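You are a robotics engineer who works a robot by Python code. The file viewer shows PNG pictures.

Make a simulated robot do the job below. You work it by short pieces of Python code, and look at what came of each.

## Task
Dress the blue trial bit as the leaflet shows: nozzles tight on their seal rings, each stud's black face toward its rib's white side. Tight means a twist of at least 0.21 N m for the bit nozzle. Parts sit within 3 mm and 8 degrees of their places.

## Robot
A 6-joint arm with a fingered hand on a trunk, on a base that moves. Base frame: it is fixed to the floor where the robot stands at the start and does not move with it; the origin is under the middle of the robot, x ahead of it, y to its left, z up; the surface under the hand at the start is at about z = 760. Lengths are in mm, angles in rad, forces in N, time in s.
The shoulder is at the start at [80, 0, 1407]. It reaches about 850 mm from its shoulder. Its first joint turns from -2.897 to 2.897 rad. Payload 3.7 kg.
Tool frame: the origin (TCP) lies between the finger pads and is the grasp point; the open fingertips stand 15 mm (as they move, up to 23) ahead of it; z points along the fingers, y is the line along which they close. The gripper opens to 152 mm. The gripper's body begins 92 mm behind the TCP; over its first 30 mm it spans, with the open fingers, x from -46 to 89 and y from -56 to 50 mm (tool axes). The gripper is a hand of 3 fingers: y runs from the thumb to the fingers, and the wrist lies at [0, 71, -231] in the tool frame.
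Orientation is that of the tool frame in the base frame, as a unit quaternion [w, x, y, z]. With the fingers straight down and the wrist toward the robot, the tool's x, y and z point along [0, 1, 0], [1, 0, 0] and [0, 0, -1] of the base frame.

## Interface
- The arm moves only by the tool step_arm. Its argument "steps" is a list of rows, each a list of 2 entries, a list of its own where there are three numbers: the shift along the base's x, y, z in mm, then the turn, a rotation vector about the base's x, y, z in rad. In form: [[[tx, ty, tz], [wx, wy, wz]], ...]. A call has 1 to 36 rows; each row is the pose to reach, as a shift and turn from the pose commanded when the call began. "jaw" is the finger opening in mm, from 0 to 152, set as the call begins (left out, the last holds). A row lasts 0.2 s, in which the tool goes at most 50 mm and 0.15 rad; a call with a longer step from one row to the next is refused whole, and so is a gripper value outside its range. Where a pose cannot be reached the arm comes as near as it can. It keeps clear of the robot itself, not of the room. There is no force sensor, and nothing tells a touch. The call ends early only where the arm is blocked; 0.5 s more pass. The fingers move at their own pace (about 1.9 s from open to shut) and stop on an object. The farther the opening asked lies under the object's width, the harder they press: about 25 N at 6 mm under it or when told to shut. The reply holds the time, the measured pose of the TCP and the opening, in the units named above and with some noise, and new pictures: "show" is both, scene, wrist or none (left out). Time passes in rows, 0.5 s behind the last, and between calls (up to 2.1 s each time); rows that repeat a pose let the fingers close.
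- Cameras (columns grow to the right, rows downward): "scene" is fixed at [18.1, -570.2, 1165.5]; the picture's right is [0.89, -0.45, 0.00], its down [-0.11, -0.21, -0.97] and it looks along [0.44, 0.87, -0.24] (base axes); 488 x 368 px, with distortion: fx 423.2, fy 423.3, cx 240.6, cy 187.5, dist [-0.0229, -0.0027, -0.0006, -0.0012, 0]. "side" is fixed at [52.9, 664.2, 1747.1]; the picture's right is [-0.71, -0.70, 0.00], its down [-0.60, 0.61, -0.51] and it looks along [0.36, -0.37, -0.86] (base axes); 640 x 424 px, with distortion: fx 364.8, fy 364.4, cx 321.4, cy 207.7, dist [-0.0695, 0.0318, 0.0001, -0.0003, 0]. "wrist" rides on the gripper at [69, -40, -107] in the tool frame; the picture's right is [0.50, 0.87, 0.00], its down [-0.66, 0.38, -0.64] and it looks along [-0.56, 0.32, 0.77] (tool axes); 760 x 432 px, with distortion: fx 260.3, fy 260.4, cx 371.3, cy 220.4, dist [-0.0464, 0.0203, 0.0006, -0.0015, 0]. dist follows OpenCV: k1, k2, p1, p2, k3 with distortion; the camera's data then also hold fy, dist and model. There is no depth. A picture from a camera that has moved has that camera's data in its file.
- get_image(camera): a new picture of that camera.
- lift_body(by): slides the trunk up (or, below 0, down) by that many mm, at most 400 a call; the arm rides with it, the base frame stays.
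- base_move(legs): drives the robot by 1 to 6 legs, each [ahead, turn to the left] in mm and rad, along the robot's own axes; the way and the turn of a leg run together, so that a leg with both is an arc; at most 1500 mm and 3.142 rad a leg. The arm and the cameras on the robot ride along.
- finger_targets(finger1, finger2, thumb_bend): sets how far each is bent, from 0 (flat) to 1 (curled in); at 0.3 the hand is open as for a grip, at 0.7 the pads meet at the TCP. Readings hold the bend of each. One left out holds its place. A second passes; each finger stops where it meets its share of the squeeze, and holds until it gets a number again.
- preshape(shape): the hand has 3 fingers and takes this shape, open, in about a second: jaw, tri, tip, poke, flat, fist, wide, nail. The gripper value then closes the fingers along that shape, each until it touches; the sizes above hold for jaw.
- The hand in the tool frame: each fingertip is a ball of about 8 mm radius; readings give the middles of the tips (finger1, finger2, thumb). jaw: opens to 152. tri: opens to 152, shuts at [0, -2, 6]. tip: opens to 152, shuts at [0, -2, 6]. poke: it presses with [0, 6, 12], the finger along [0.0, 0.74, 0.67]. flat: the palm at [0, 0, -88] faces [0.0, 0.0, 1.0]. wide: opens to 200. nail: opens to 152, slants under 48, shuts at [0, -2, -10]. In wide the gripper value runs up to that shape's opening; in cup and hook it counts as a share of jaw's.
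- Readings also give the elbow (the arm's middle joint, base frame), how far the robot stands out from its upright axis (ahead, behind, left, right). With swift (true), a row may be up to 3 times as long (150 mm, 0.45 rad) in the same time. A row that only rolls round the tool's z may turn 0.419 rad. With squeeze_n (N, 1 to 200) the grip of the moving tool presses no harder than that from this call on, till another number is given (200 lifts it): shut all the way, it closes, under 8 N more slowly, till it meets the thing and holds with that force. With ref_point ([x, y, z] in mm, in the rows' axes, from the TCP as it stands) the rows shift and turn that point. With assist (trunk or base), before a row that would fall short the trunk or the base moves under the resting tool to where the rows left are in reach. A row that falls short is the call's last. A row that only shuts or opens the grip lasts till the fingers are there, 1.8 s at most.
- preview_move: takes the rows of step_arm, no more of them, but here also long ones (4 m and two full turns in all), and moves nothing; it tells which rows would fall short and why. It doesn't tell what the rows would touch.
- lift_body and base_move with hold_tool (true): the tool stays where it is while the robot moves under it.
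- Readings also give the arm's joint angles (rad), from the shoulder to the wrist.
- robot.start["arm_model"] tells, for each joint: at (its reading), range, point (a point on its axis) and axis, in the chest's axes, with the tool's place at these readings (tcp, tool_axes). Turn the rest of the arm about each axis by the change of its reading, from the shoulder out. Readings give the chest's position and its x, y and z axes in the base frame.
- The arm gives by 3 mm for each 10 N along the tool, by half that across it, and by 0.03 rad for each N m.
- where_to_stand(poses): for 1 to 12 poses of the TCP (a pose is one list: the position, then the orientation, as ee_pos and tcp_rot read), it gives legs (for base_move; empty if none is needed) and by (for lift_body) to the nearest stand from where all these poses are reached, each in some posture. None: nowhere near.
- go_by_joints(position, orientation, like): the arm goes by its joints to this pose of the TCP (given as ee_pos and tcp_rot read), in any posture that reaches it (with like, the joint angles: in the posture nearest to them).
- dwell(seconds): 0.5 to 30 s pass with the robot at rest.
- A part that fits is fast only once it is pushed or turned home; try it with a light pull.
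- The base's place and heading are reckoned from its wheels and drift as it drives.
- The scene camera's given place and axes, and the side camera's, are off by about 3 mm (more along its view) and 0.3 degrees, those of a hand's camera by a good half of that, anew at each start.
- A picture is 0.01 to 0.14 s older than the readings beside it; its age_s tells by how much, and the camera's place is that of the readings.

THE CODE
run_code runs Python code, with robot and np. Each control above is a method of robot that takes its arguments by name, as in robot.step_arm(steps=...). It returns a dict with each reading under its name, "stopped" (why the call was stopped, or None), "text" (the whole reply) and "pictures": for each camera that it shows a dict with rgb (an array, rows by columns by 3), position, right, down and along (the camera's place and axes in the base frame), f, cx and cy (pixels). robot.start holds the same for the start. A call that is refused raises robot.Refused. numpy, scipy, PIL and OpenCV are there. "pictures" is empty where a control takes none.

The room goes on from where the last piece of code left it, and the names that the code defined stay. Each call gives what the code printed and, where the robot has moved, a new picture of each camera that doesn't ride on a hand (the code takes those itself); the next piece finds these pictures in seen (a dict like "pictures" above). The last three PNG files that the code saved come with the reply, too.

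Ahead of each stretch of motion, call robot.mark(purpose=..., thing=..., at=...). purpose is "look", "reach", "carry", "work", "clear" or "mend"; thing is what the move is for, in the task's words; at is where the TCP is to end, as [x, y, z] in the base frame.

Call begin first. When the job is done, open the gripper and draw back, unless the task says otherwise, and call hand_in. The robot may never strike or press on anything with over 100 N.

Request:
begin()

```text
The code runs in /workdir/runs/start0.
clock: 0.0
ee_pos: [539.2, -152.5, 922.7]
tcp_rot: [-0.001, 0.707, 0.707, -0.001]
grip_width: 151.7
shape: jaw
bend: [0.3, 0.3, 0.3]
fingertips: [[72.7, 42.3, 6.1], [-72.8, 41.9, 6.6], [0.6, -84.0, 5.8]]
joint angles: [0.281, 0.986, 0.0, 0.354, -0.197, -2.011, -0.302]
elbow: [372.7, -82.2, 1248.6]
trunk travel left (down, up): [-767.0, 73.0]
robot x, y, heading: [4.7, -0.2, -0.0]
stands out: [667.0, 268.0, 304.0, 304.0]
chest position: [0.2, -0.3, 1406.0]
chest axes: [[1.0, 0.0, 0.0], [0.0, 1.0, 0.0001], [0.0, -0.0001, 1.0]]
at 0 s; pictures: scene, side
```

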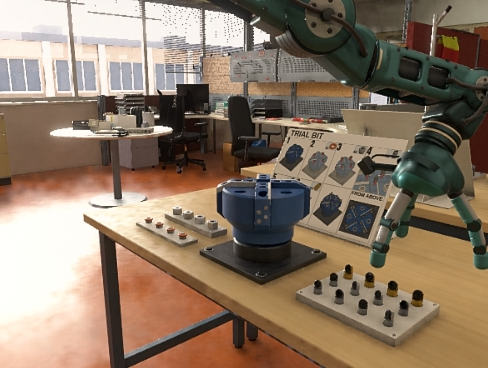

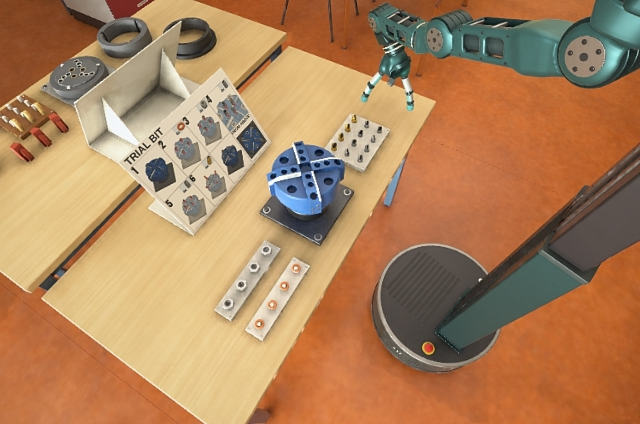

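```python
import numpy as np, cv2
from PIL import Image
print({k:(v if k!='pictures' else list(v.keys())) for k,v in robot.start.items()})
P={}
for c in ['scene','side','wrist']:
    r=robot.get_image(camera=c)
    P[c]=r['pictures'][c]
    print({k:v for k,v in P[c].items() if k!='rgb'})
def save(name,img,box=None,s=1):
    if box is not None:
        x0,y0,x1,y1=box; img=img[y0:y1,x0:x1]
    img=cv2.resize(img,None,fx=s,fy=s,interpolation=cv2.INTER_CUBIC)
    Image.fromarray(img).save(name)
save('a.png',P['scene']['rgb'],(120,110,460,360),4)
save('b.png',P['side']['rgb'],(110,60,410,350),4)
save('c.png',P['wrist']['rgb'],None,2)
```

```text
{'stopped': None, 'text': 'clock: 0.0\nee_pos: [539.2, -152.5, 922.7]\ntcp_rot: [-0.001, 0.707, 0.707, -0.001]\ngrip_width: 151.7\nshape: jaw\nbend: [0.3, 0.3, 0.3]\nfingertips: [[72.7, 42.3, 6.1], [-72.8, 41.9, 6.6], [0.6, -84.0, 5.8]]\njoint angles: [0.281, 0.986, 0.0, 0.354, -0.197, -2.011, -0.302]\nelbow: [372.7, -82.2, 1248.6]\ntrunk travel left (down, up): [-767.0, 73.0]\nrobot x, y, heading: [4.7, -0.2, -0.0]\nstands out: [667.0, 268.0, 304.0, 304.0]\nchest position: [0.2, -0.3, 1406.0]\nchest axes: [[1.0, 0.0, 0.0], [0.0, 1.0, 0.0001], [0.0, -0.0001, 1.0]]', 'clock': 0.0, 'ee_pos': [539.2, -152.5, 922.7], 'tcp_rot': [-0.001, 0.707, 0.707, -0.001], 'grip_width': 151.7, 'shape': 'jaw', 'bend': [0.3, 0.3, 0.3], 'fingertips': [[72.7, 42.3, 6.1], [-72.8, 41.9, 6.6], [0.6, -84.0, 5.8]], 'joint angles': [0.281, 0.986, 0.0, 0.354, -0.197, -2.011, -0.302], 'elbow': [372.7, -82.2, 1248.6], 'trunk travel left (down, up)': [-767.0, 73.0], 'robot x, y, heading': [4.7, -0.2, -0.0], 'stands out': [667.0, 268.0, 304.0, 304.0], 'chest position': [0.2, -0.3, 1406.0], 'chest axes': [[1.0, 0.0, 0.0], [0.0, 1.0, 0.0001], [0.0, -0.0001, 1.0]], 'pictures':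 ['scene', 'wrist', 'side'], 'arm_model': {'at': [0.2803, 0.98541, 0.0, 0.3536, -0.19775, -2.0101, -0.30194], 'range': [[-2.86234, 2.86234], [-1.15192, 2.16421], [0.0, 0.0], [0.03491, 2.56563], [-2.86234, 2.86234], [-2.00713, 0.95993], [-3.00197, 3.00197]], 'point': [[79.9, 0.1, 98.3], [79.9, 0.1, 0.1], [162.0, -23.5, -56.5], [371.9, -84.0, -159.3], [442.5, -104.3, -212.6], [609.0, -152.2, -253.5], [564.0, -152.2, -307.1]], 'axis': [[0.0, -0.0001, -1.0], [-0.2766, -0.961, 0.0], [0.0, 0.0, 0.0], [-0.2766, -0.961, 0.0], [0.9353, -0.2692, -0.2296], [-0.2278, -0.9547, 0.1912], [-0.6428, 0.0, -0.7661]], 'slides': [False, False, False, False, False, False, False], 'tcp': [538.3, -152.2, -484.1], 'tool_axes': [[0.0, 1.0, -0.0001], [1.0, 0.0, 0.0], [0.0, -0.0001, -1.0]]}}
{'position': array([  18.1, -570.2, 1165.5]), 'right': array([ 0.8908, -0.4545,  0.    ]), 'down': array([-0.1072, -0.2102, -0.9718]), 'along': array([ 0.4416,  0.8656, -0.236 ]), 'f': 423.2, 'cx': 240.6, 'cy': 187.5, 'fy': 423.3, 'dist': array([-0.0229, -0.0027, -0.0006, -0.0012,  0.    ]), 'model': 'radial', 'age_s': 0.023}
{'position': array([  52.9,  664.2, 1747.1]), 'right': array([-0.714 , -0.7001,  0.    ]), 'down': array([-0.6014,  0.6133, -0.512 ]), 'along': array([ 0.3585, -0.3656, -0.859 ]), 'f': 364.8, 'cx': 321.4, 'cy': 207.7, 'fy': 364.4, 'dist': array([-0.0695,  0.0318,  0.0001, -0.0003,  0.    ]), 'model': 'radial', 'age_s': 0.038}
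{'position': array([ 499. ,  -82.2, 1029.9]), 'right': array([ 0.8661,  0.4999, -0.0017]), 'down': array([ 0.3833, -0.6618,  0.6443]), 'along': array([ 0.3209, -0.5587, -0.7647]), 'f': 260.3, 'cx': 371.3, 'cy': 220.4, 'fy': 260.4, 'dist': array([-0.0464,  0.0203,  0.0006, -0.0015,  0.    ]), 'model': 'radial', 'age_s': 0.025}
at 0 s; pictures: a.png, b.png, c.png
```

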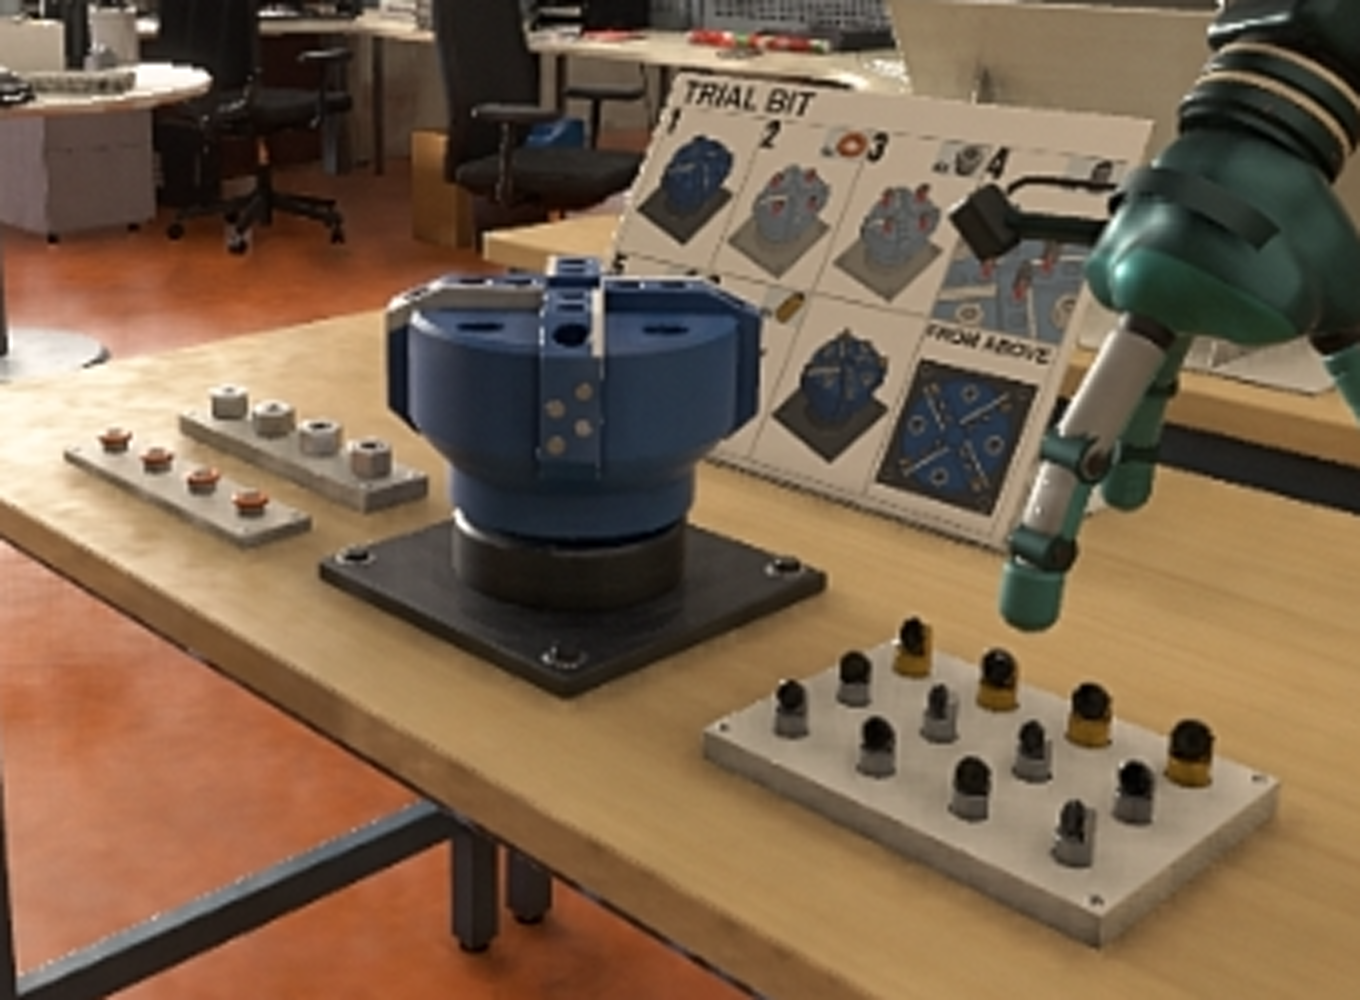

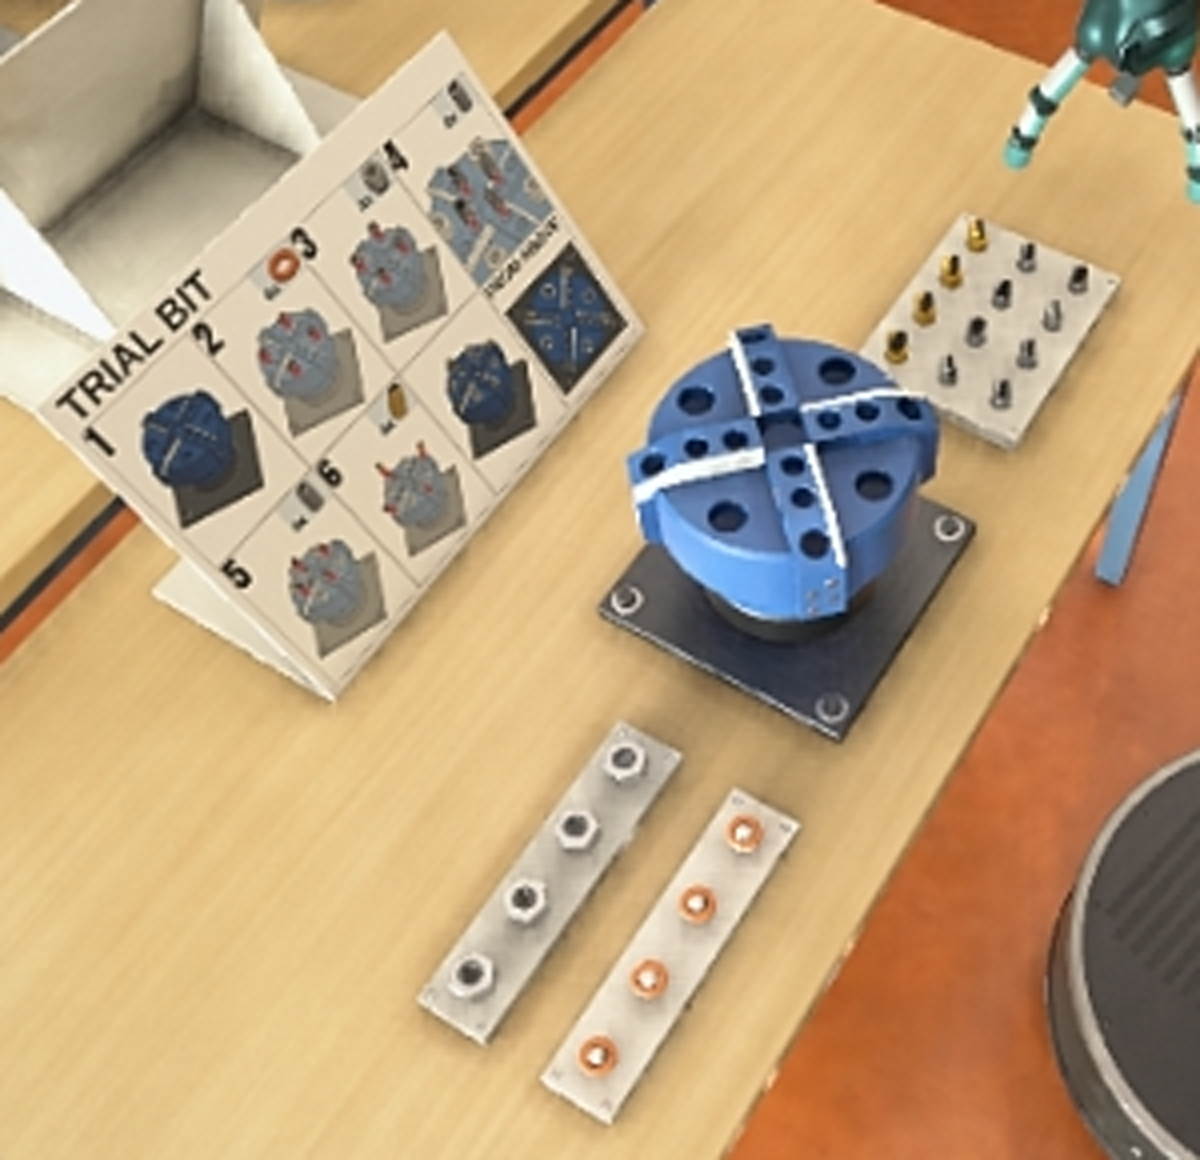

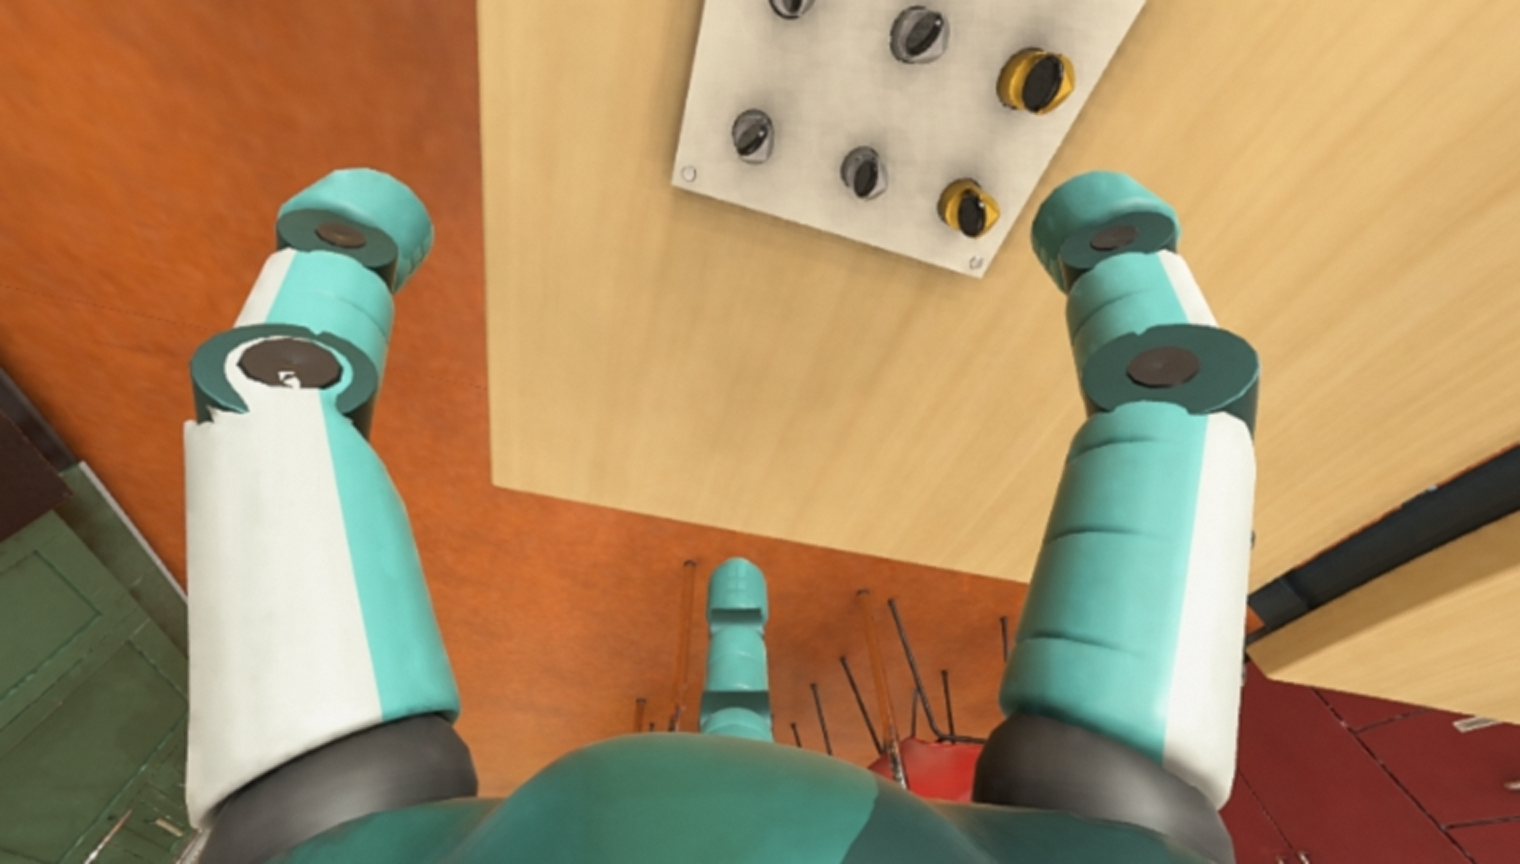

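```python
def avg(c,n=8):
    ims=[];
    for i in range(n):
        r=robot.get_image(camera=c); p=r['pictures'][c]; ims.append(p['rgb'].astype(np.float32))
    p=dict(p); p['rgb']=np.clip(np.mean(ims,0),0,255).astype(np.uint8); p['clock']=r.get('clock')
    return p
S0=avg('scene',12); D0=avg('side',12); W0=avg('wrist',6)
print(S0['clock'],D0['clock'])
def save(name,img,box=None,s=1,interp=cv2.INTER_LANCZOS4):
    if box is not None:
        x0,y0,x1,y1=box; img=img[y0:y1,x0:x1]
    img=cv2.resize(img,None,fx=s,fy=s,interpolation=interp)
    Image.fromarray(img).save(name)
save('a.png',S0['rgb'],(265,120,415,255),9)
save('b.png',D0['rgb'],(115,60,280,240),7)
save('c.png',D0['rgb'],(250,100,400,250),8)
```

```text
None None
at 0 s; pictures: a.png, b.png, c.png
```

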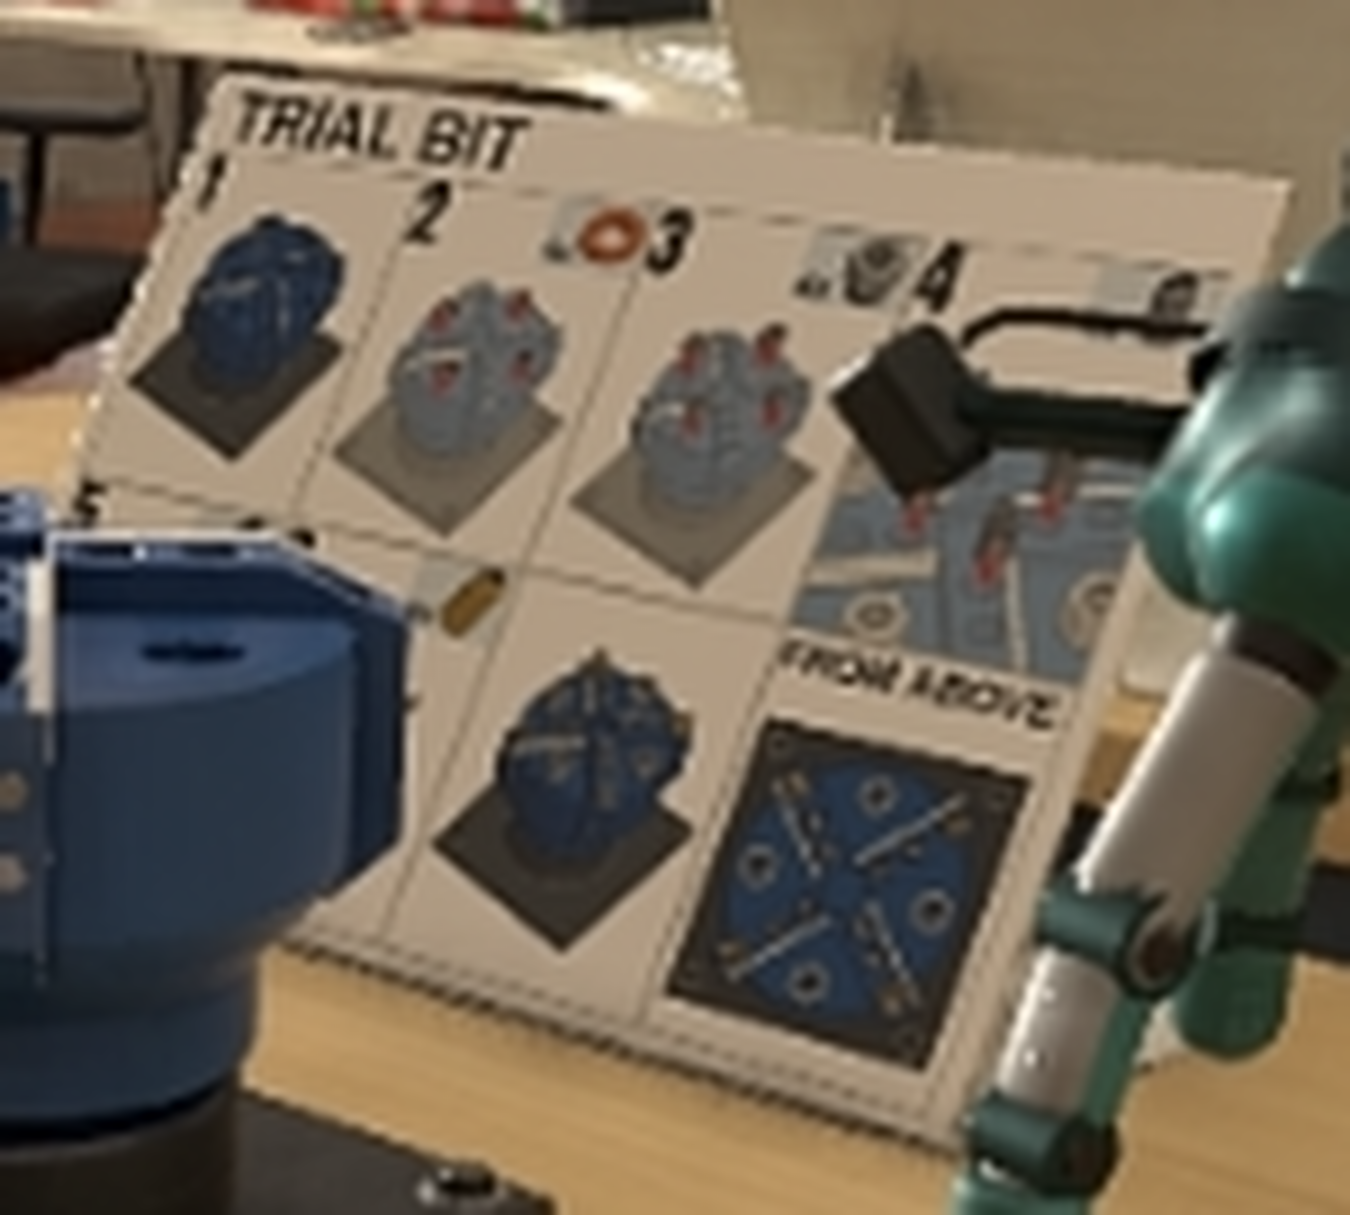

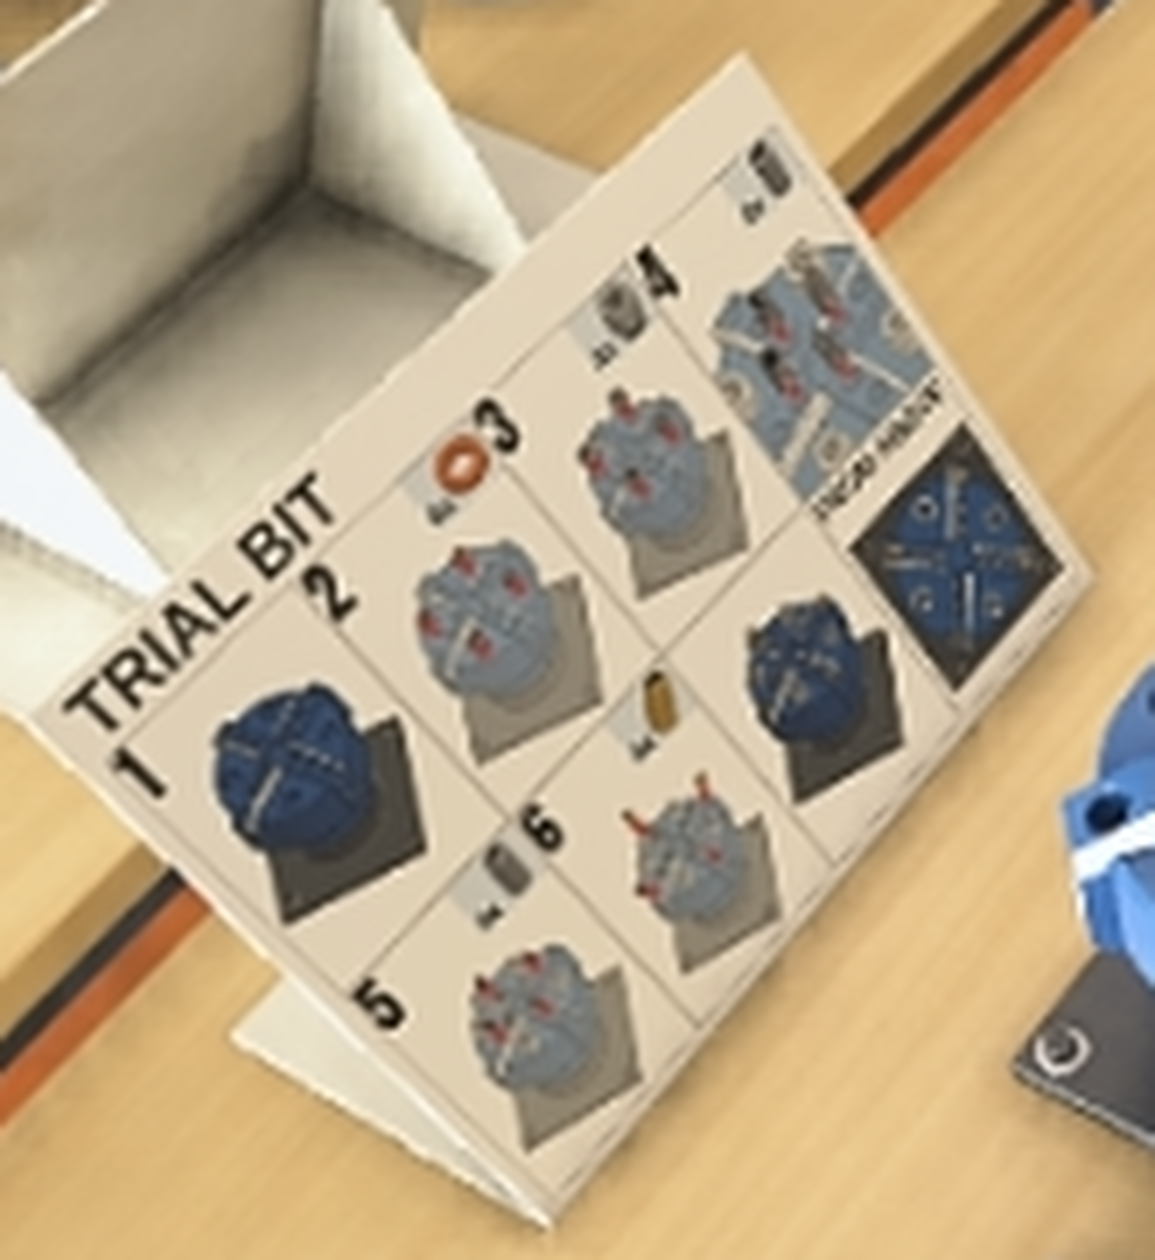

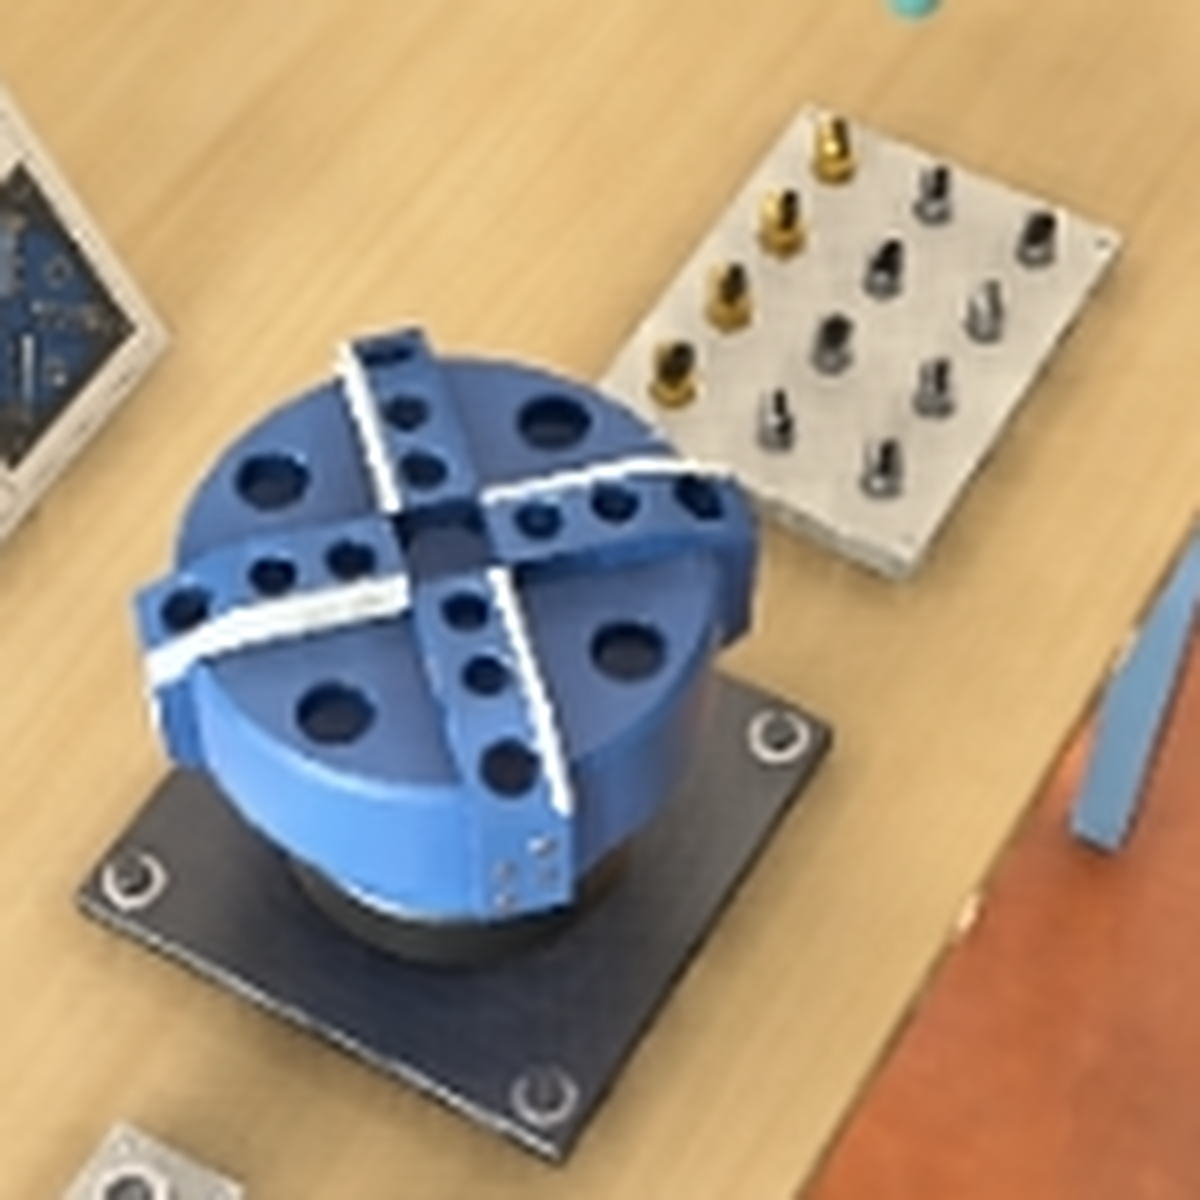

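```python
from scipy.spatial.transform import Rotation as Rot
from scipy.optimize import least_squares
np.set_printoptions(precision=2,suppress=True,linewidth=160)
def camR(p):
    M=np.array([p['right'],p['down'],p['along']],float)
    U,_,Vt=np.linalg.svd(M); return U@Vt
def camK(p): return np.array([[p['f'],0,p['cx']],[0,p['fy'],p['cy']],[0,0,1.]])
def proj(p,X):
    X=np.asarray(X,float); sh=X.shape; X=X.reshape(-1,3)
    c=(X-p['position'])@camR(p).T
    x=c[:,0]/c[:,2]; y=c[:,1]/c[:,2]; k1,k2,p1,p2,k3=p['dist']; r2=x*x+y*y
    d=1+k1*r2+k2*r2*r2
    xd=x*d+2*p1*x*y+p2*(r2+2*x*x); yd=y*d+p1*(r2+2*y*y)+2*p2*x*y
    return np.stack([p['f']*xd+p['cx'],p['fy']*yd+p['cy']],1).reshape(sh[:-1]+(2,))
def ray(p,uv):
    uv=np.asarray(uv,float).reshape(-1,1,2)
    n=cv2.undistortPointsIter(uv,camK(p),np.array(p['dist'],float),None,None,(3,50,1e-9)).reshape(-1,2)
    d=np.c_[n,np.ones(len(n))]@camR(p); d/=np.linalg.norm(d,axis=1,keepdims=True)
    return d if len(d)>1 else d[0]
def onz(p,uv,z):
    d=ray(p,uv); t=(z-p['position'][2])/d[...,2]
    return p['position']+d*np.asarray(t)[...,None]
def tri(obs):
    A=np.zeros((3,3));b=np.zeros(3)
    for p,uv in obs:
        d=ray(p,uv); M=np.eye(3)-np.outer(d,d); A+=M;b+=M@p['position']
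    X=np.linalg.solve(A,b)
    return X,[float(np.round(np.linalg.norm(proj(p,X)-uv),2)) for p,uv in obs]
def un(X,Y,x0,y0,s): return np.array([x0+(X+.5)/s-.5,y0+(Y+.5)/s-.5])
sa=lambda X,Y: un(X,Y,120,110,4)
db=lambda X,Y: un(X,Y,110,60,4)
dc=lambda X,Y: un(X,Y,250,100,8)
for n,a,b in [('ring0',(250,500),(744,833)),('ring1',(203,478),(697,904)),('ring2',(157,457),(649,980)),('ring3',(115,436),(597,1056)),
  ('noz0',(370,445),(625,762)),('noz1',(320,427),(577,830)),('noz2',(272,409),(526,901)),('noz3',(229,393),(472,975)),
  ('bolt a',(352,553),(832,708)),('bolt b',(563,654),(949,527)),('tray c',(705,730),(1012,437)),('tray d',(1100,912),(1122,275)),('tray e',(1279,780),(965,211))]:
    print(n,*tri([(S0,sa(*a)),(D0,db(*b))]))
for n,a,b in [('bore',(481,326),(628,650)),('bore',(666,329),(553,420)),('outer',(571,333),(700,497)),('mid',(571,299),(614,504))]:
    print(n,*tri([(S0,sa(*a)),(D0,dc(*b))]))
save('a.png',S0['rgb'],(205,160,325,240),11)
save('b.png',S0['rgb'],(125,195,235,255),12)
save('c.png',S0['rgb'],(290,255,445,350),9)
```

```text
ring0 [365.97 445.43 780.25] [1.49, 1.39]
ring1 [351.97 503.54 779.53] [1.29, 1.29]
ring2 [336.31 561.92 779.46] [1.13, 1.19]
ring3 [321.96 619.65 780.85] [1.27, 1.42]
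noz0 [461.9  471.06 796.14] [0.73, 0.72]
noz1 [447.2  528.38 795.24] [0.71, 0.74]
noz2 [432.05 586.23 795.43] [0.85, 0.93]
noz3 [418.07 644.04 794.68] [0.88, 1.03]
bolt a [391.5  332.09 778.51] [1.54, 1.28]
bolt b [438.38 152.94 776.44] [1.85, 1.24]
tray c [460.82  50.31 774.88] [2.6, 1.53]
tray d [ 509.66 -153.96  777.4 ] [2.43, 1.09]
tray e [ 663.8  -115.07  776.4 ] [1.89, 0.95]
bore [435.48 246.91 935.71] [1.1, 0.91]
bore [523.7  193.96 935.98] [1.14, 0.89]
outer [458.9  186.71 942.92] [1.27, 0.98]
mid [473.84 214.98 953.32] [0.67, 0.54]
at 0 s; pictures: a.png, b.png, c.png
```

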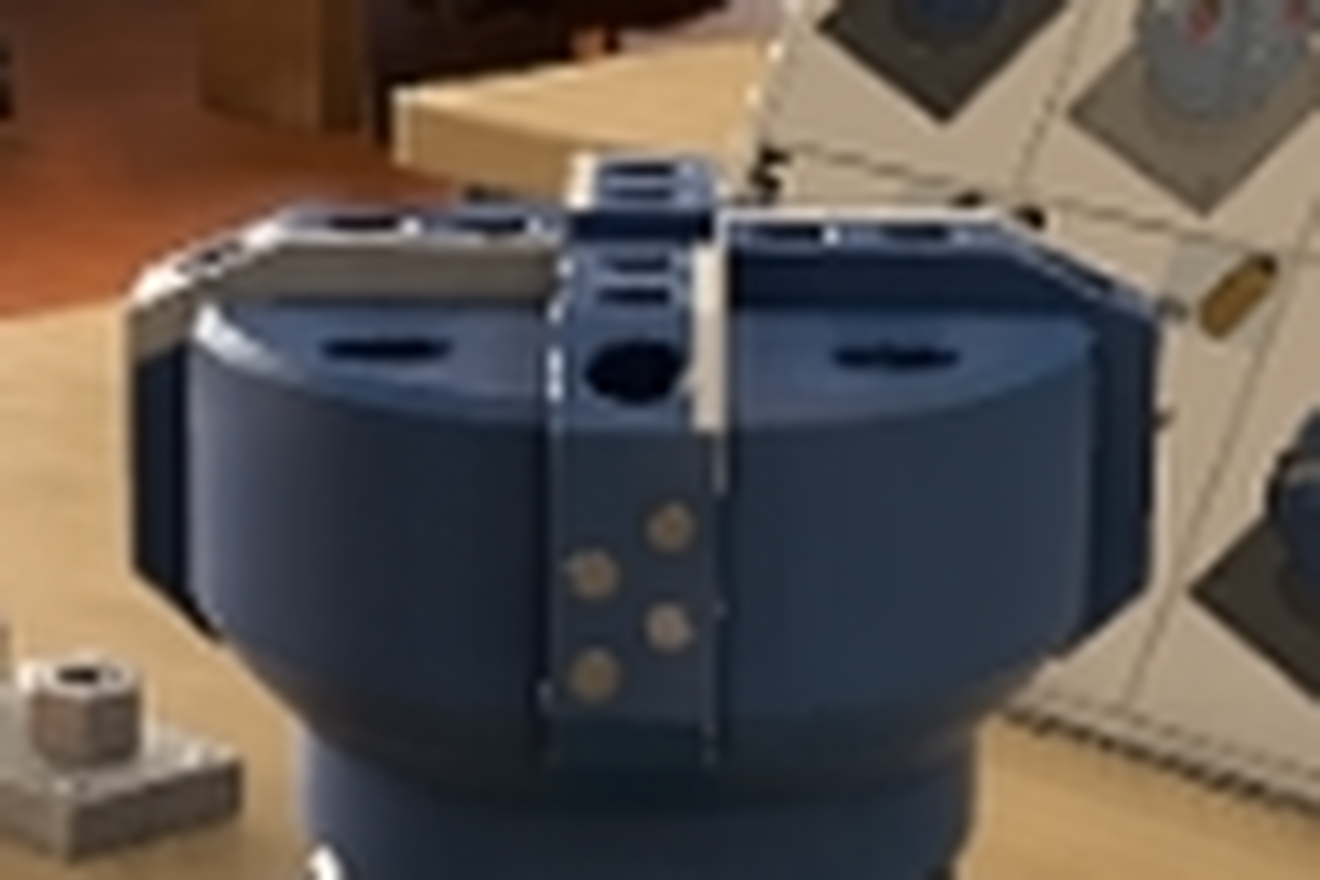

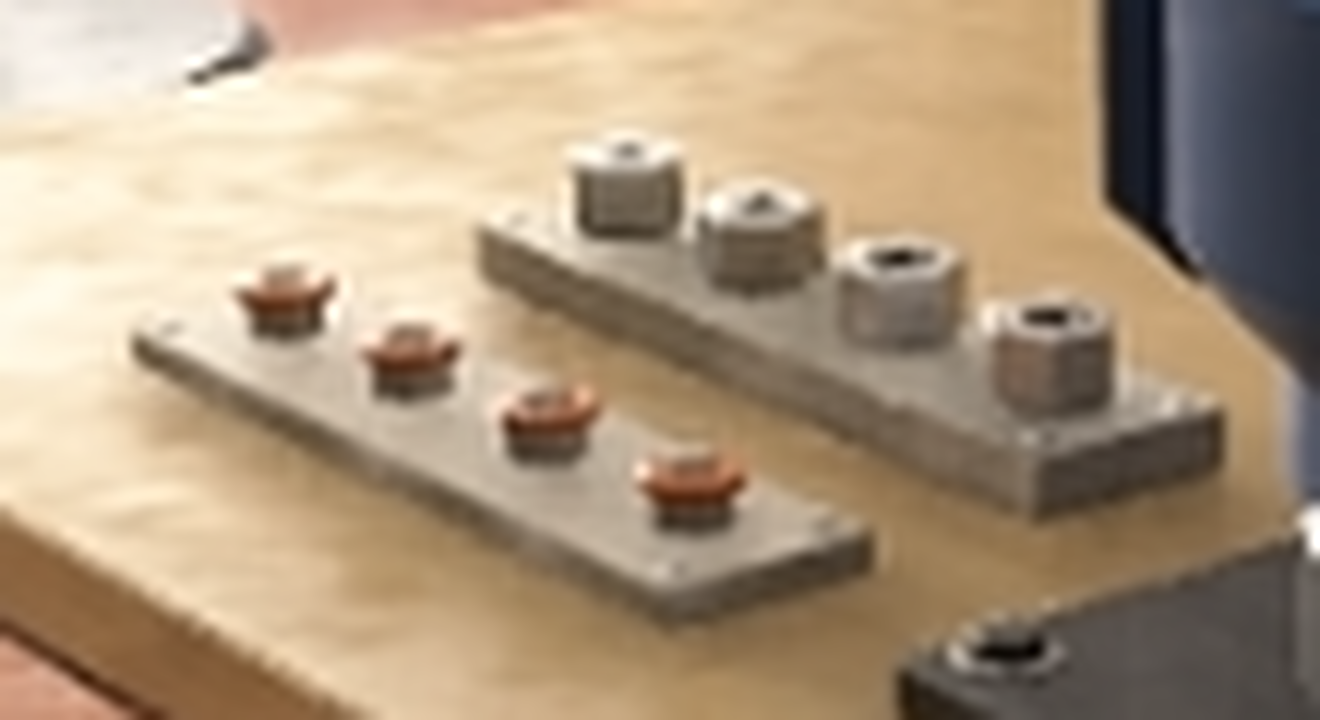

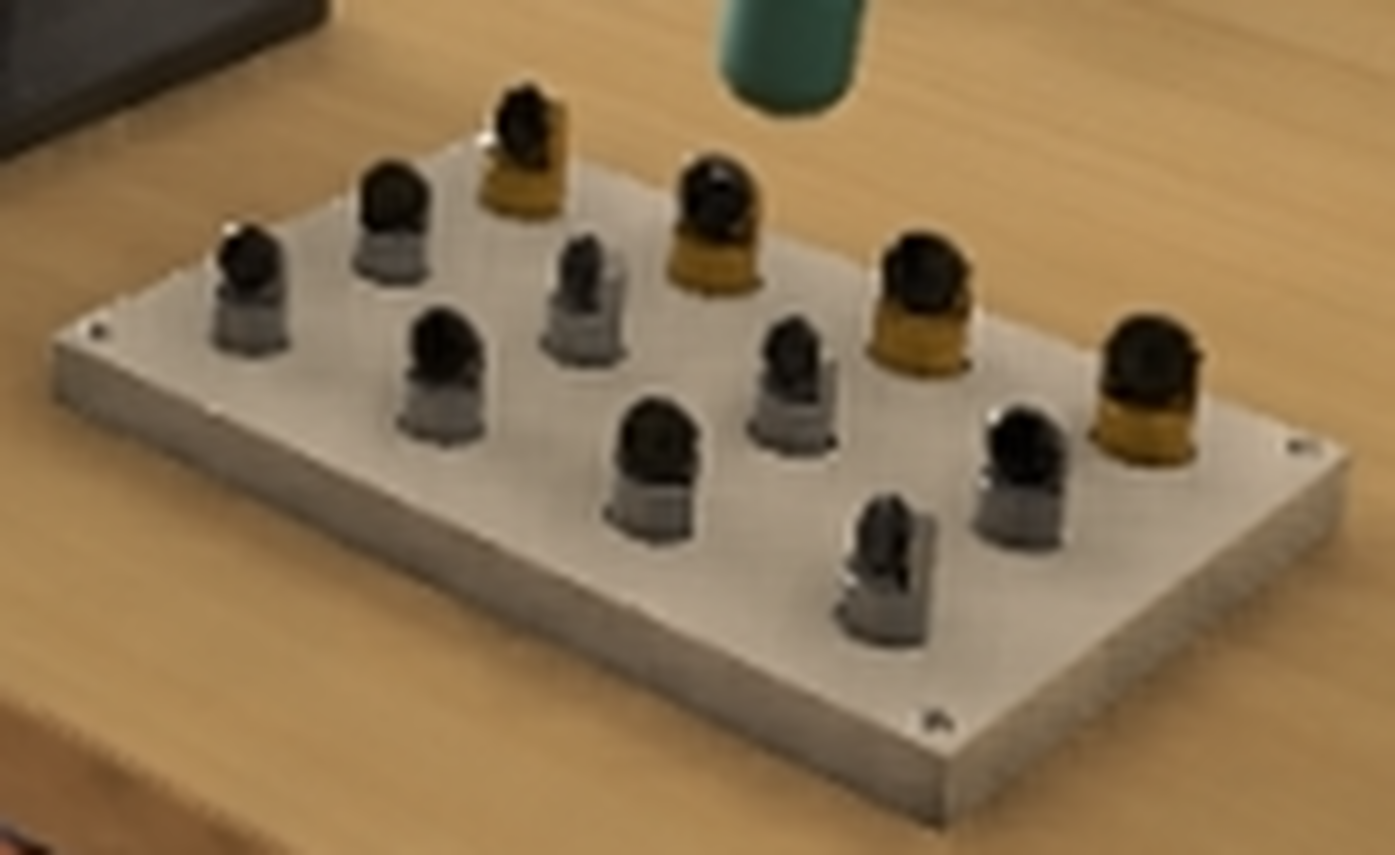

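```python
AM=robot.start['arm_model']
q0=np.array(AM['at']); QR=np.array(AM['range']); AP=np.array(AM['point']); AX=np.array(AM['axis'])
AX=AX/np.maximum(np.linalg.norm(AX,axis=1,keepdims=True),1e-9)
T0p=np.array(AM['tcp']); T0R=np.array(AM['tool_axes']).T
JI=[0,1,3,4,5,6]
def rotm(a,t):
    K=np.array([[0,-a[2],a[1]],[a[2],0,-a[0]],[-a[1],a[0],0]]); return np.eye(3)+np.sin(t)*K+(1-np.cos(t))*K@K
def fk(q,jac=False):
    R=np.eye(3);t=np.zeros(3);ax=[];pt=[]
    for i in JI:
        ax.append(R@AX[i]);pt.append(R@AP[i]+t)
        Ri=rotm(AX[i],q[i]-q0[i]); t=t+R@(AP[i]-Ri@AP[i]); R=R@Ri
    p=R@T0p+t; RR=R@T0R
    if jac:
        J=np.array([np.r_[np.cross(a,p-b),200*a] for a,b in zip(ax,pt)]).T
        return p,RR,J,pt
    return p,RR
def ik(p,R,qi,it=40):
    q=np.array(qi,float)
    for k in range(it):
        pp,RR,J,_=fk(q,True)
        e=np.r_[p-pp,200*Rot.from_matrix(R@RR.T).as_rotvec()]
        if np.linalg.norm(e)<0.05: return q,True
        dq=J.T@np.linalg.solve(J@J.T+4*np.eye(6),e)
        dq*=min(1,0.4/np.abs(dq).max())
        q[JI]+=dq
    return q,False
RD=np.array([[0,1,0],[1,0,0],[0,0,-1.]]).T
def Rz(a): return rotm(np.array([0,0,1.]),a)
def Rdown(deg): return Rz(np.radians(deg))@RD
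def inlim(q,m=0.0): return all(QR[i,0]+m<=q[i]<=QR[i,1]-m for i in JI)
# table edges
for uv in [(435,100),(288,47),(42,298),(300,340),(250,418),(380,197)]:
    print(uv,onz(D0,uv,760))
print('leaflet',tri([(S0,un(1290,182,265,120,9)),(D0,un(745,52,115,60,7))]),tri([(S0,un(222,73,265,120,9)),(D0,un(20,715,115,60,7))]),onz(D0,un(1098,577,115,60,7),760),onz(D0,un(552,1228,115,60,7),760))
for r,dz in [(300,-300),(400,-300),(400,-400),(400,-200),(400,-100),(500,-300),(500,-200),(500,-400),(550,-300)]:
    p=np.array([80+r,0,dz]); q,ok=ik(p,Rdown(0),q0); qs={0:q}
    print('r',r,'dz',dz)
    for sg in (1,-1):
        q=qs[0]
        for a in range(15,211,15):
            q,ok=ik(p,Rdown(sg*a),q); qs[sg*a]=q if ok else q*np.nan
            if not ok: break
    print(' '.join(f"{a}:{'Y' if inlim(qs[a]) else '-'}" for a in sorted(qs)))
    if r==400 and dz==-300:
        for a in sorted(qs): print(a,qs[a])
```

```text
(435, 100) [ 491.09 -412.58  760.  ]
(288, 47) [1139.11 -236.12  760.  ]
(42, 298) [ 820.09 1008.6   760.  ]
(300, 340) [223.08 570.33 760.  ]
(250, 418) [177.4  780.08 760.  ]
(380, 197) [358.48  83.66 760.  ]
leaflet (array([ 917.46,  217.28, 1027.09]), [0.85, 0.75]) (array([ 813.17,  624.31, 1027.95]), [0.94, 1.27]) [781.21 174.31 760.  ] [674.86 585.44 760.  ]
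r 300 dz -300
-210:- -195:- -180:- -165:- -150:- -135:- -120:- -105:- -90:- -75:- -60:- -45:- -30:- -15:- 0:- 15:- 30:- 45:- 60:- 75:- 90:- 105:- 120:- 135:- 150:- 165:- 180:- 195:- 210:-
r 400 dz -300
-210:- -195:- -180:- -165:Y -150:- -135:- -120:- -105:- -90:- -75:- -60:- -45:- -30:- -15:- 0:- 15:- 30:- 45:- 60:- 75:- 90:- 105:- 120:- 135:- 150:- 165:Y 180:- 195:- 210:-
-210 [-0.1   0.48  0.    2.18 -0.43 -2.03  3.45]
-195 [-0.05  0.47  0.    2.22 -0.22 -2.    3.29]
-180 [ 0.    0.46  0.    2.23  0.   -1.99  3.14]
-165 [ 0.06  0.47  0.    2.22  0.22 -2.    2.99]
-150 [ 0.1   0.48  0.    2.18  0.43 -2.03  2.84]
-135 [ 0.14  0.51  0.    2.13  0.63 -2.08  2.68]
-120 [ 0.17  0.54  0.    2.06  0.8  -2.14  2.53]
-105 [ 0.18  0.57  0.    1.98  0.94 -2.22  2.37]
-90 [ 0.18  0.61  0.    1.9   1.05 -2.32  2.22]
-75 [ 0.16  0.64  0.    1.82  1.14 -2.44  2.06]
-60 [ 0.14  0.68  0.    1.75  1.19 -2.56  1.9 ]
-45 [ 0.11  0.71  0.    1.68  1.2  -2.7   1.71]
-30 [ 0.08  0.73  0.    1.63  1.14 -2.83  1.48]
-15 [ 0.04  0.74  0.    1.6   0.91 -2.96  1.08]
0 [ 0.    0.75  0.    1.59 -0.   -3.04 -0.  ]
15 [-0.04  0.74  0.    1.6  -0.91 -2.96 -1.08]
30 [-0.08  0.73  0.    1.63 -1.14 -2.83 -1.48]
45 [-0.11  0.71  0.    1.68 -1.2  -2.7  -1.71]
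60 [-0.14  0.68  0.    1.75 -1.19 -2.56 -1.9 ]
75 [-0.16  0.64  0.    1.82 -1.14 -2.44 -2.06]
90 [-0.17  0.61  0.    1.9  -1.05 -2.32 -2.22]
105 [-0.18  0.57  0.    1.98 -0.94 -2.22 -2.37]
120 [-0.17  0.54  0.    2.06 -0.8  -2.14 -2.53]
135 [-0.14  0.51  0.    2.13 -0.63 -2.08 -2.68]
150 [-0.1   0.48  0.    2.18 -0.43 -2.03 -2.84]
165 [-0.05  0.47  0.    2.22 -0.22 -2.   -2.99]
180 [ 0.    0.46  0.    2.23  0.   -1.99 -3.14]
195 [ 0.06  0.47  0.    2.22  0.22 -2.   -3.29]
210 [ 0.1   0.48  0.    2.18  0.43 -2.03 -3.45]
r 400 dz -400
-210:- -195:- -180:- -165:Y -150:Y -135:Y -120:Y -105:- -90:- -75:- -60:- -45:- -30:- -15:- 0:- 15:- 30:- 45:- 60:- 75:- 90:- 105:- 120:Y 135:Y 150:Y 165:Y 180:- 195:- 210:-
r 400 dz -200
-210:- -195:- -180:- -165:- -150:- -135:- -120:- -105:- -90:- -75:- -60:- -45:- -30:- -15:- 0:- 15:- 30:- 45:- 60:- 75:- 90:- 105:- 120:- 135:- 150:- 165:- 180:- 195:- 210:-
r 400 dz -100
-210:- -195:- -180:- -165:- -150:- -135:- -120:- -105:- -90:- -75:- -60:- -45:- -30:- -15:- 0:- 15:- 30:- 45:- 60:- 75:- 90:- 105:- 120:- 135:- 150:- 165:- 180:- 195:- 210:-
r 500 dz -300
-210:- -195:- -180:- -165:Y -150:Y -135:Y -120:Y -105:- -90:- -75:- -60:- -45:- -30:- -15:- 0:- 15:- 30:- 45:- 60:- 75:- 90:- 105:- 120:Y 135:Y 150:Y 165:Y 180:- 195:- 210:-
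r 500 dz -200
-210:- -195:- -180:- -165:Y -150:- -135:- -120:- -105:- -90:- -75:- -60:- -45:- -30:- -15:- 0:- 15:- 30:- 45:- 60:- 75:- 90:- 105:- 120:- 135:- 150:- 165:Y 180:- 195:- 210:-
r 500 dz -400
-210:- -195:- -180:- -165:Y -150:Y -135:Y -120:Y -105:Y -90:Y -75:- -60:- -45:- -30:- -15:- 0:- 15:- 30:- 45:- 60:- 75:- 90:Y 105:Y 120:Y 135:Y 150:Y 165:Y 180:- 195:- 210:-
r 550 dz -300
-15:- 0:- 15:-
at 0 s; pictures: none, as the robot has not moved
```

```python
# analytic-ish IK for the natural posture (spherical wrist)
WR=np.array(AP[5]); Wt=T0R.T@(WR-T0p); print('wrist in tool',Wt)
SH=np.array([79.9,0.1,0.1])
L1=np.linalg.norm(AP[3]-SH); L2=np.linalg.norm(WR-AP[3]); print(L1,L2)
def angdown(v): return np.arctan2(np.hypot(v[0],v[1]),-v[2])
o1=angdown(AP[3]-SH)-q0[1]; o3=angdown(WR-AP[3])-angdown(AP[3]-SH)-q0[3]; print(o1,o3, angdown(AX[4])-q0[1]-q0[3])
def ika(p,R,flip=False):
    w=p+R@Wt-SH; d=np.linalg.norm(w)
    c=(d*d-L1*L1-L2*L2)/(2*L1*L2)
    if abs(c)>1: return None
    b=np.arccos(c); q=np.zeros(7)
    q[0]=-np.arctan2(w[1],w[0]); q[3]=b-o3
    q[1]=angdown(w)-np.arctan2(L2*np.sin(b),L1+L2*np.cos(b))-o1
    R3=rotm(AX[0],q[0]-q0[0])@rotm(AX[1],q[1]-q0[1])@rotm(AX[3],q[3]-q0[3])
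    M=R3.T@R@T0R.T  # = R4(d4) R5(d5) R6(d6)
    a6=M@AX[6]
    q[5]=-np.arccos(np.clip(a6@AX[4],-1,1))*(-1 if flip else 1)
    v=rotm(AX[5],q[5]-q0[5])@AX[6]
    pr=lambda x,a:x-a*(x@a)
    sang=lambda x,y,a:np.arctan2(np.cross(pr(x,a),pr(y,a))@a,pr(x,a)@pr(y,a))
    d4=sang(v,a6,AX[4]); q[4]=(q0[4]+d4+np.pi)%(2*np.pi)-np.pi
    N=(rotm(AX[4],d4)@rotm(AX[5],q[5]-q0[5])).T@M
    e=np.array([0,1.,0]); q[6]=(q0[6]+sang(e,N@e,AX[6])+np.pi)%(2*np.pi)-np.pi
    return q
print(ika(T0p,T0R),q0)
print('yaw from 0 to 180 in 10 deg steps')
for dz in (-380,-430,-480,-530,-580,-630,-700):
    print('dz',dz)
    for r in range(300,620,30):
        s=''
        for a in range(0,181,10):
            q=ika(np.array([80+r,0,dz]),Rdown(a))
            s+=('.' if q is None else 'Y' if inlim(q) else '5' if q[5]<QR[5,0] else '3' if q[3]<QR[3,0] else '6' if abs(q[6])>3 else '?')
        print('  ',r,s)
```

```text
wrist in tool [  -0.02   70.7  -230.6 ]
343.1401608672468 264.08576258480883
0.10227890518544347 -0.23522818314537675 0.00011620951662449919
[ 0.28  0.99  0.    0.35 -0.2  -2.01 -0.3 ] [ 0.28  0.99  0.    0.35 -0.2  -2.01 -0.3 ]
yaw from 0 to 180 in 10 deg steps
dz -380
   300 5555555555555YYYY66
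   330 5555555555555YYYY66
   360 555555555555YYYYYY6
   390 555555555555YYYYYY6
   420 55555555555YYYYYYY6
   450 55555555555YYYYYYY6
   480 5555555555YYYYYYYY6
   510 555555555YYYYYYYYY6
   540 .....Y5YYYYYYYYYYY6
   570 ........YYYYYYYYYY6
   600 ...........YYYYYYY6
dz -430
   300 555555555555YYYYYY6
   330 55555555555YYYYYYY6
   360 55555555555YYYYYYY6
   390 5555555555YYYYYYYY6
   420 5555555555YYYYYYYY6
   450 555555555YYYYYYYYY6
   480 555555555YYYYYYYYY6
   510 ...5555YYYYYYYYYYY6
   540 .......YYYYYYYYYYY6
   570 ..........YYYYYYYY6
   600 ............YYYYYY6
dz -480
   300 5555555555YYYYYYYY6
   330 5555555555YYYYYYYY6
   360 5555555555YYYYYYYY6
   390 555555555YYYYYYYYY6
   420 555555555YYYYYYYYY6
   450 55555555YYYYYYYYYY6
   480 5555555YYYYYYYYYYY6
   510 ......YYYYYYYYYYYY6
   540 .........YYYYYYYYY6
   570 ...........YYYYYYY6
   600 ..............YYYY6
dz -530
   300 555555555YYYYYYYYY6
   330 55555555YYYYYYYYYY6
   360 55555555YYYYYYYYYY6
   390 55555555YYYYYYYYYY6
   420 5555555YYYYYYYYYYY6
   450 55555YYYYYYYYYYYYY6
   480 ......YYYYYYYYYYYY6
   510 ........YYYYYYYYYY6
   540 ...........YYYYYYY6
   570 .............YYYYY6
   600 ...................
dz -580
   300 5555555YYYYYYYYYYY6
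   330 5555555YYYYYYYYYYY6
   360 555555YYYYYYYYYYYY6
   390 55555YYYYYYYYYYYYY6
   420 YYYYYYYYYYYYYYYYYY6
   450 ......YYYYYYYYYYYY6
   480 .........YYYYYYYYY6
   510 ...........YYYYYYY6
   540 ..............YYYY6
   570 ...................
   600 ...................
dz -630
   300 55555YYYYYYYYYYYYY6
   330 555YYYYYYYYYYYYYYY6
   360 YYYYYYYYYYYYYYYYYY6
   390 ..YYYYYYYYYYYYYYYY6
   420 .......YYYYYYYYYYY6
   450 .........YYYYYYYYY6
   480 ............YYYYYY6
   510 ...............YYY6
   540 ...................
   570 ...................
   600 ...................
dz -700
   300 YYYYYYYYYYYYYYYYYY6
   330 .....YYYYYYYYYYYYY6
   360 ........YYYYYYYYYY6
   390 ..........YYYYYYYY6
   420 .............YYYYY6
   450 ................YY6
   480 ...................
   510 ...................
   540 ...................
   570 ...................
   600 ...................
at 0 s; pictures: none, as the robot has not moved
```

```python
save('a.png',D0['rgb'],(340,90,640,424),4)
save('b.png',S0['rgb'],(60,180,330,368),4)
print('leg foot',onz(D0,(387,205),0),onz(D0,(393,205),0))
print('base rim',[onz(D0,uv,180) for uv in [(378,300),(440,245),(440,362)]])
for uv in [(110,230),(100,232),(84,216)]: print(uv,onz(S0,uv,740))
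H={}
for n,uv,z in [('b0',(628,650),936),('b1',(553,420),936),('b2',(272,480),936),('b3',(335,712),936),
  ('i239',(539,520),953),('m239',(614,504),953),('o239',(700,497),943),
  ('i329',(421,470),953),('m329',(406,412),953),('o329',(385,353),943),
  ('i59',(349,559),953),('m59',(272,575),953),('o59',(184,608),943),
  ('i149',(465,610),953),('m149',(485,676),953),('o149',(509,767),943)]:
    H[n]=onz(D0,dc(*uv),z)
C=np.mean([H[k] for k in H],0); print(C)
for k in H:
    d=H[k]-C; print(k,H[k],round(np.hypot(*d[:2]),1),round(np.degrees(np.arctan2(d[1],d[0]))%360,1))
```

```text
leg foot [ 531.45 -349.83    0.  ] [ 507.28 -373.54    0.  ]
base rim [array([201.41, 159.58, 180.  ]), array([ 160.18, -249.76,  180.  ]), array([-146.25,  180.88,  180.  ])]
(110, 230) [216.39 685.31 740.  ]
(100, 232) [186.41 680.4  740.  ]
(84, 216) [164.92 868.44 740.  ]
[507.29 264.21 946.25]
b0 [437.94 245.75 936.  ] 71.8 194.9
b1 [526.43 192.32 936.  ] 74.4 284.9
b2 [578.05 280.78 936.  ] 72.7 13.2
b3 [490.35 332.5  936.  ] 70.4 103.9
i239 [489.08 236.77 953.  ] 32.9 236.4
m239 [475.59 213.9  953.  ] 59.5 237.8
o239 [461.73 185.09 943.  ] 91.3 240.1
i329 [533.46 249.88 953.  ] 29.8 331.3
m329 [555.79 235.63 953.  ] 56.3 329.5
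o329 [587.25 216.58 943.  ] 93.1 329.2
i59 [523.33 293.5  953.  ] 33.4 61.3
m59 [537.02 316.28 953.  ] 60.0 60.3
o59 [554.25 342.17 943.  ] 91.0 58.9
i149 [480.11 280.91 953.  ] 31.9 148.4
m149 [456.28 295.05 953.  ] 59.6 148.8
o149 [430.04 310.3  943.  ] 90.0 149.2
at 0 s; pictures: a.png, b.png
```

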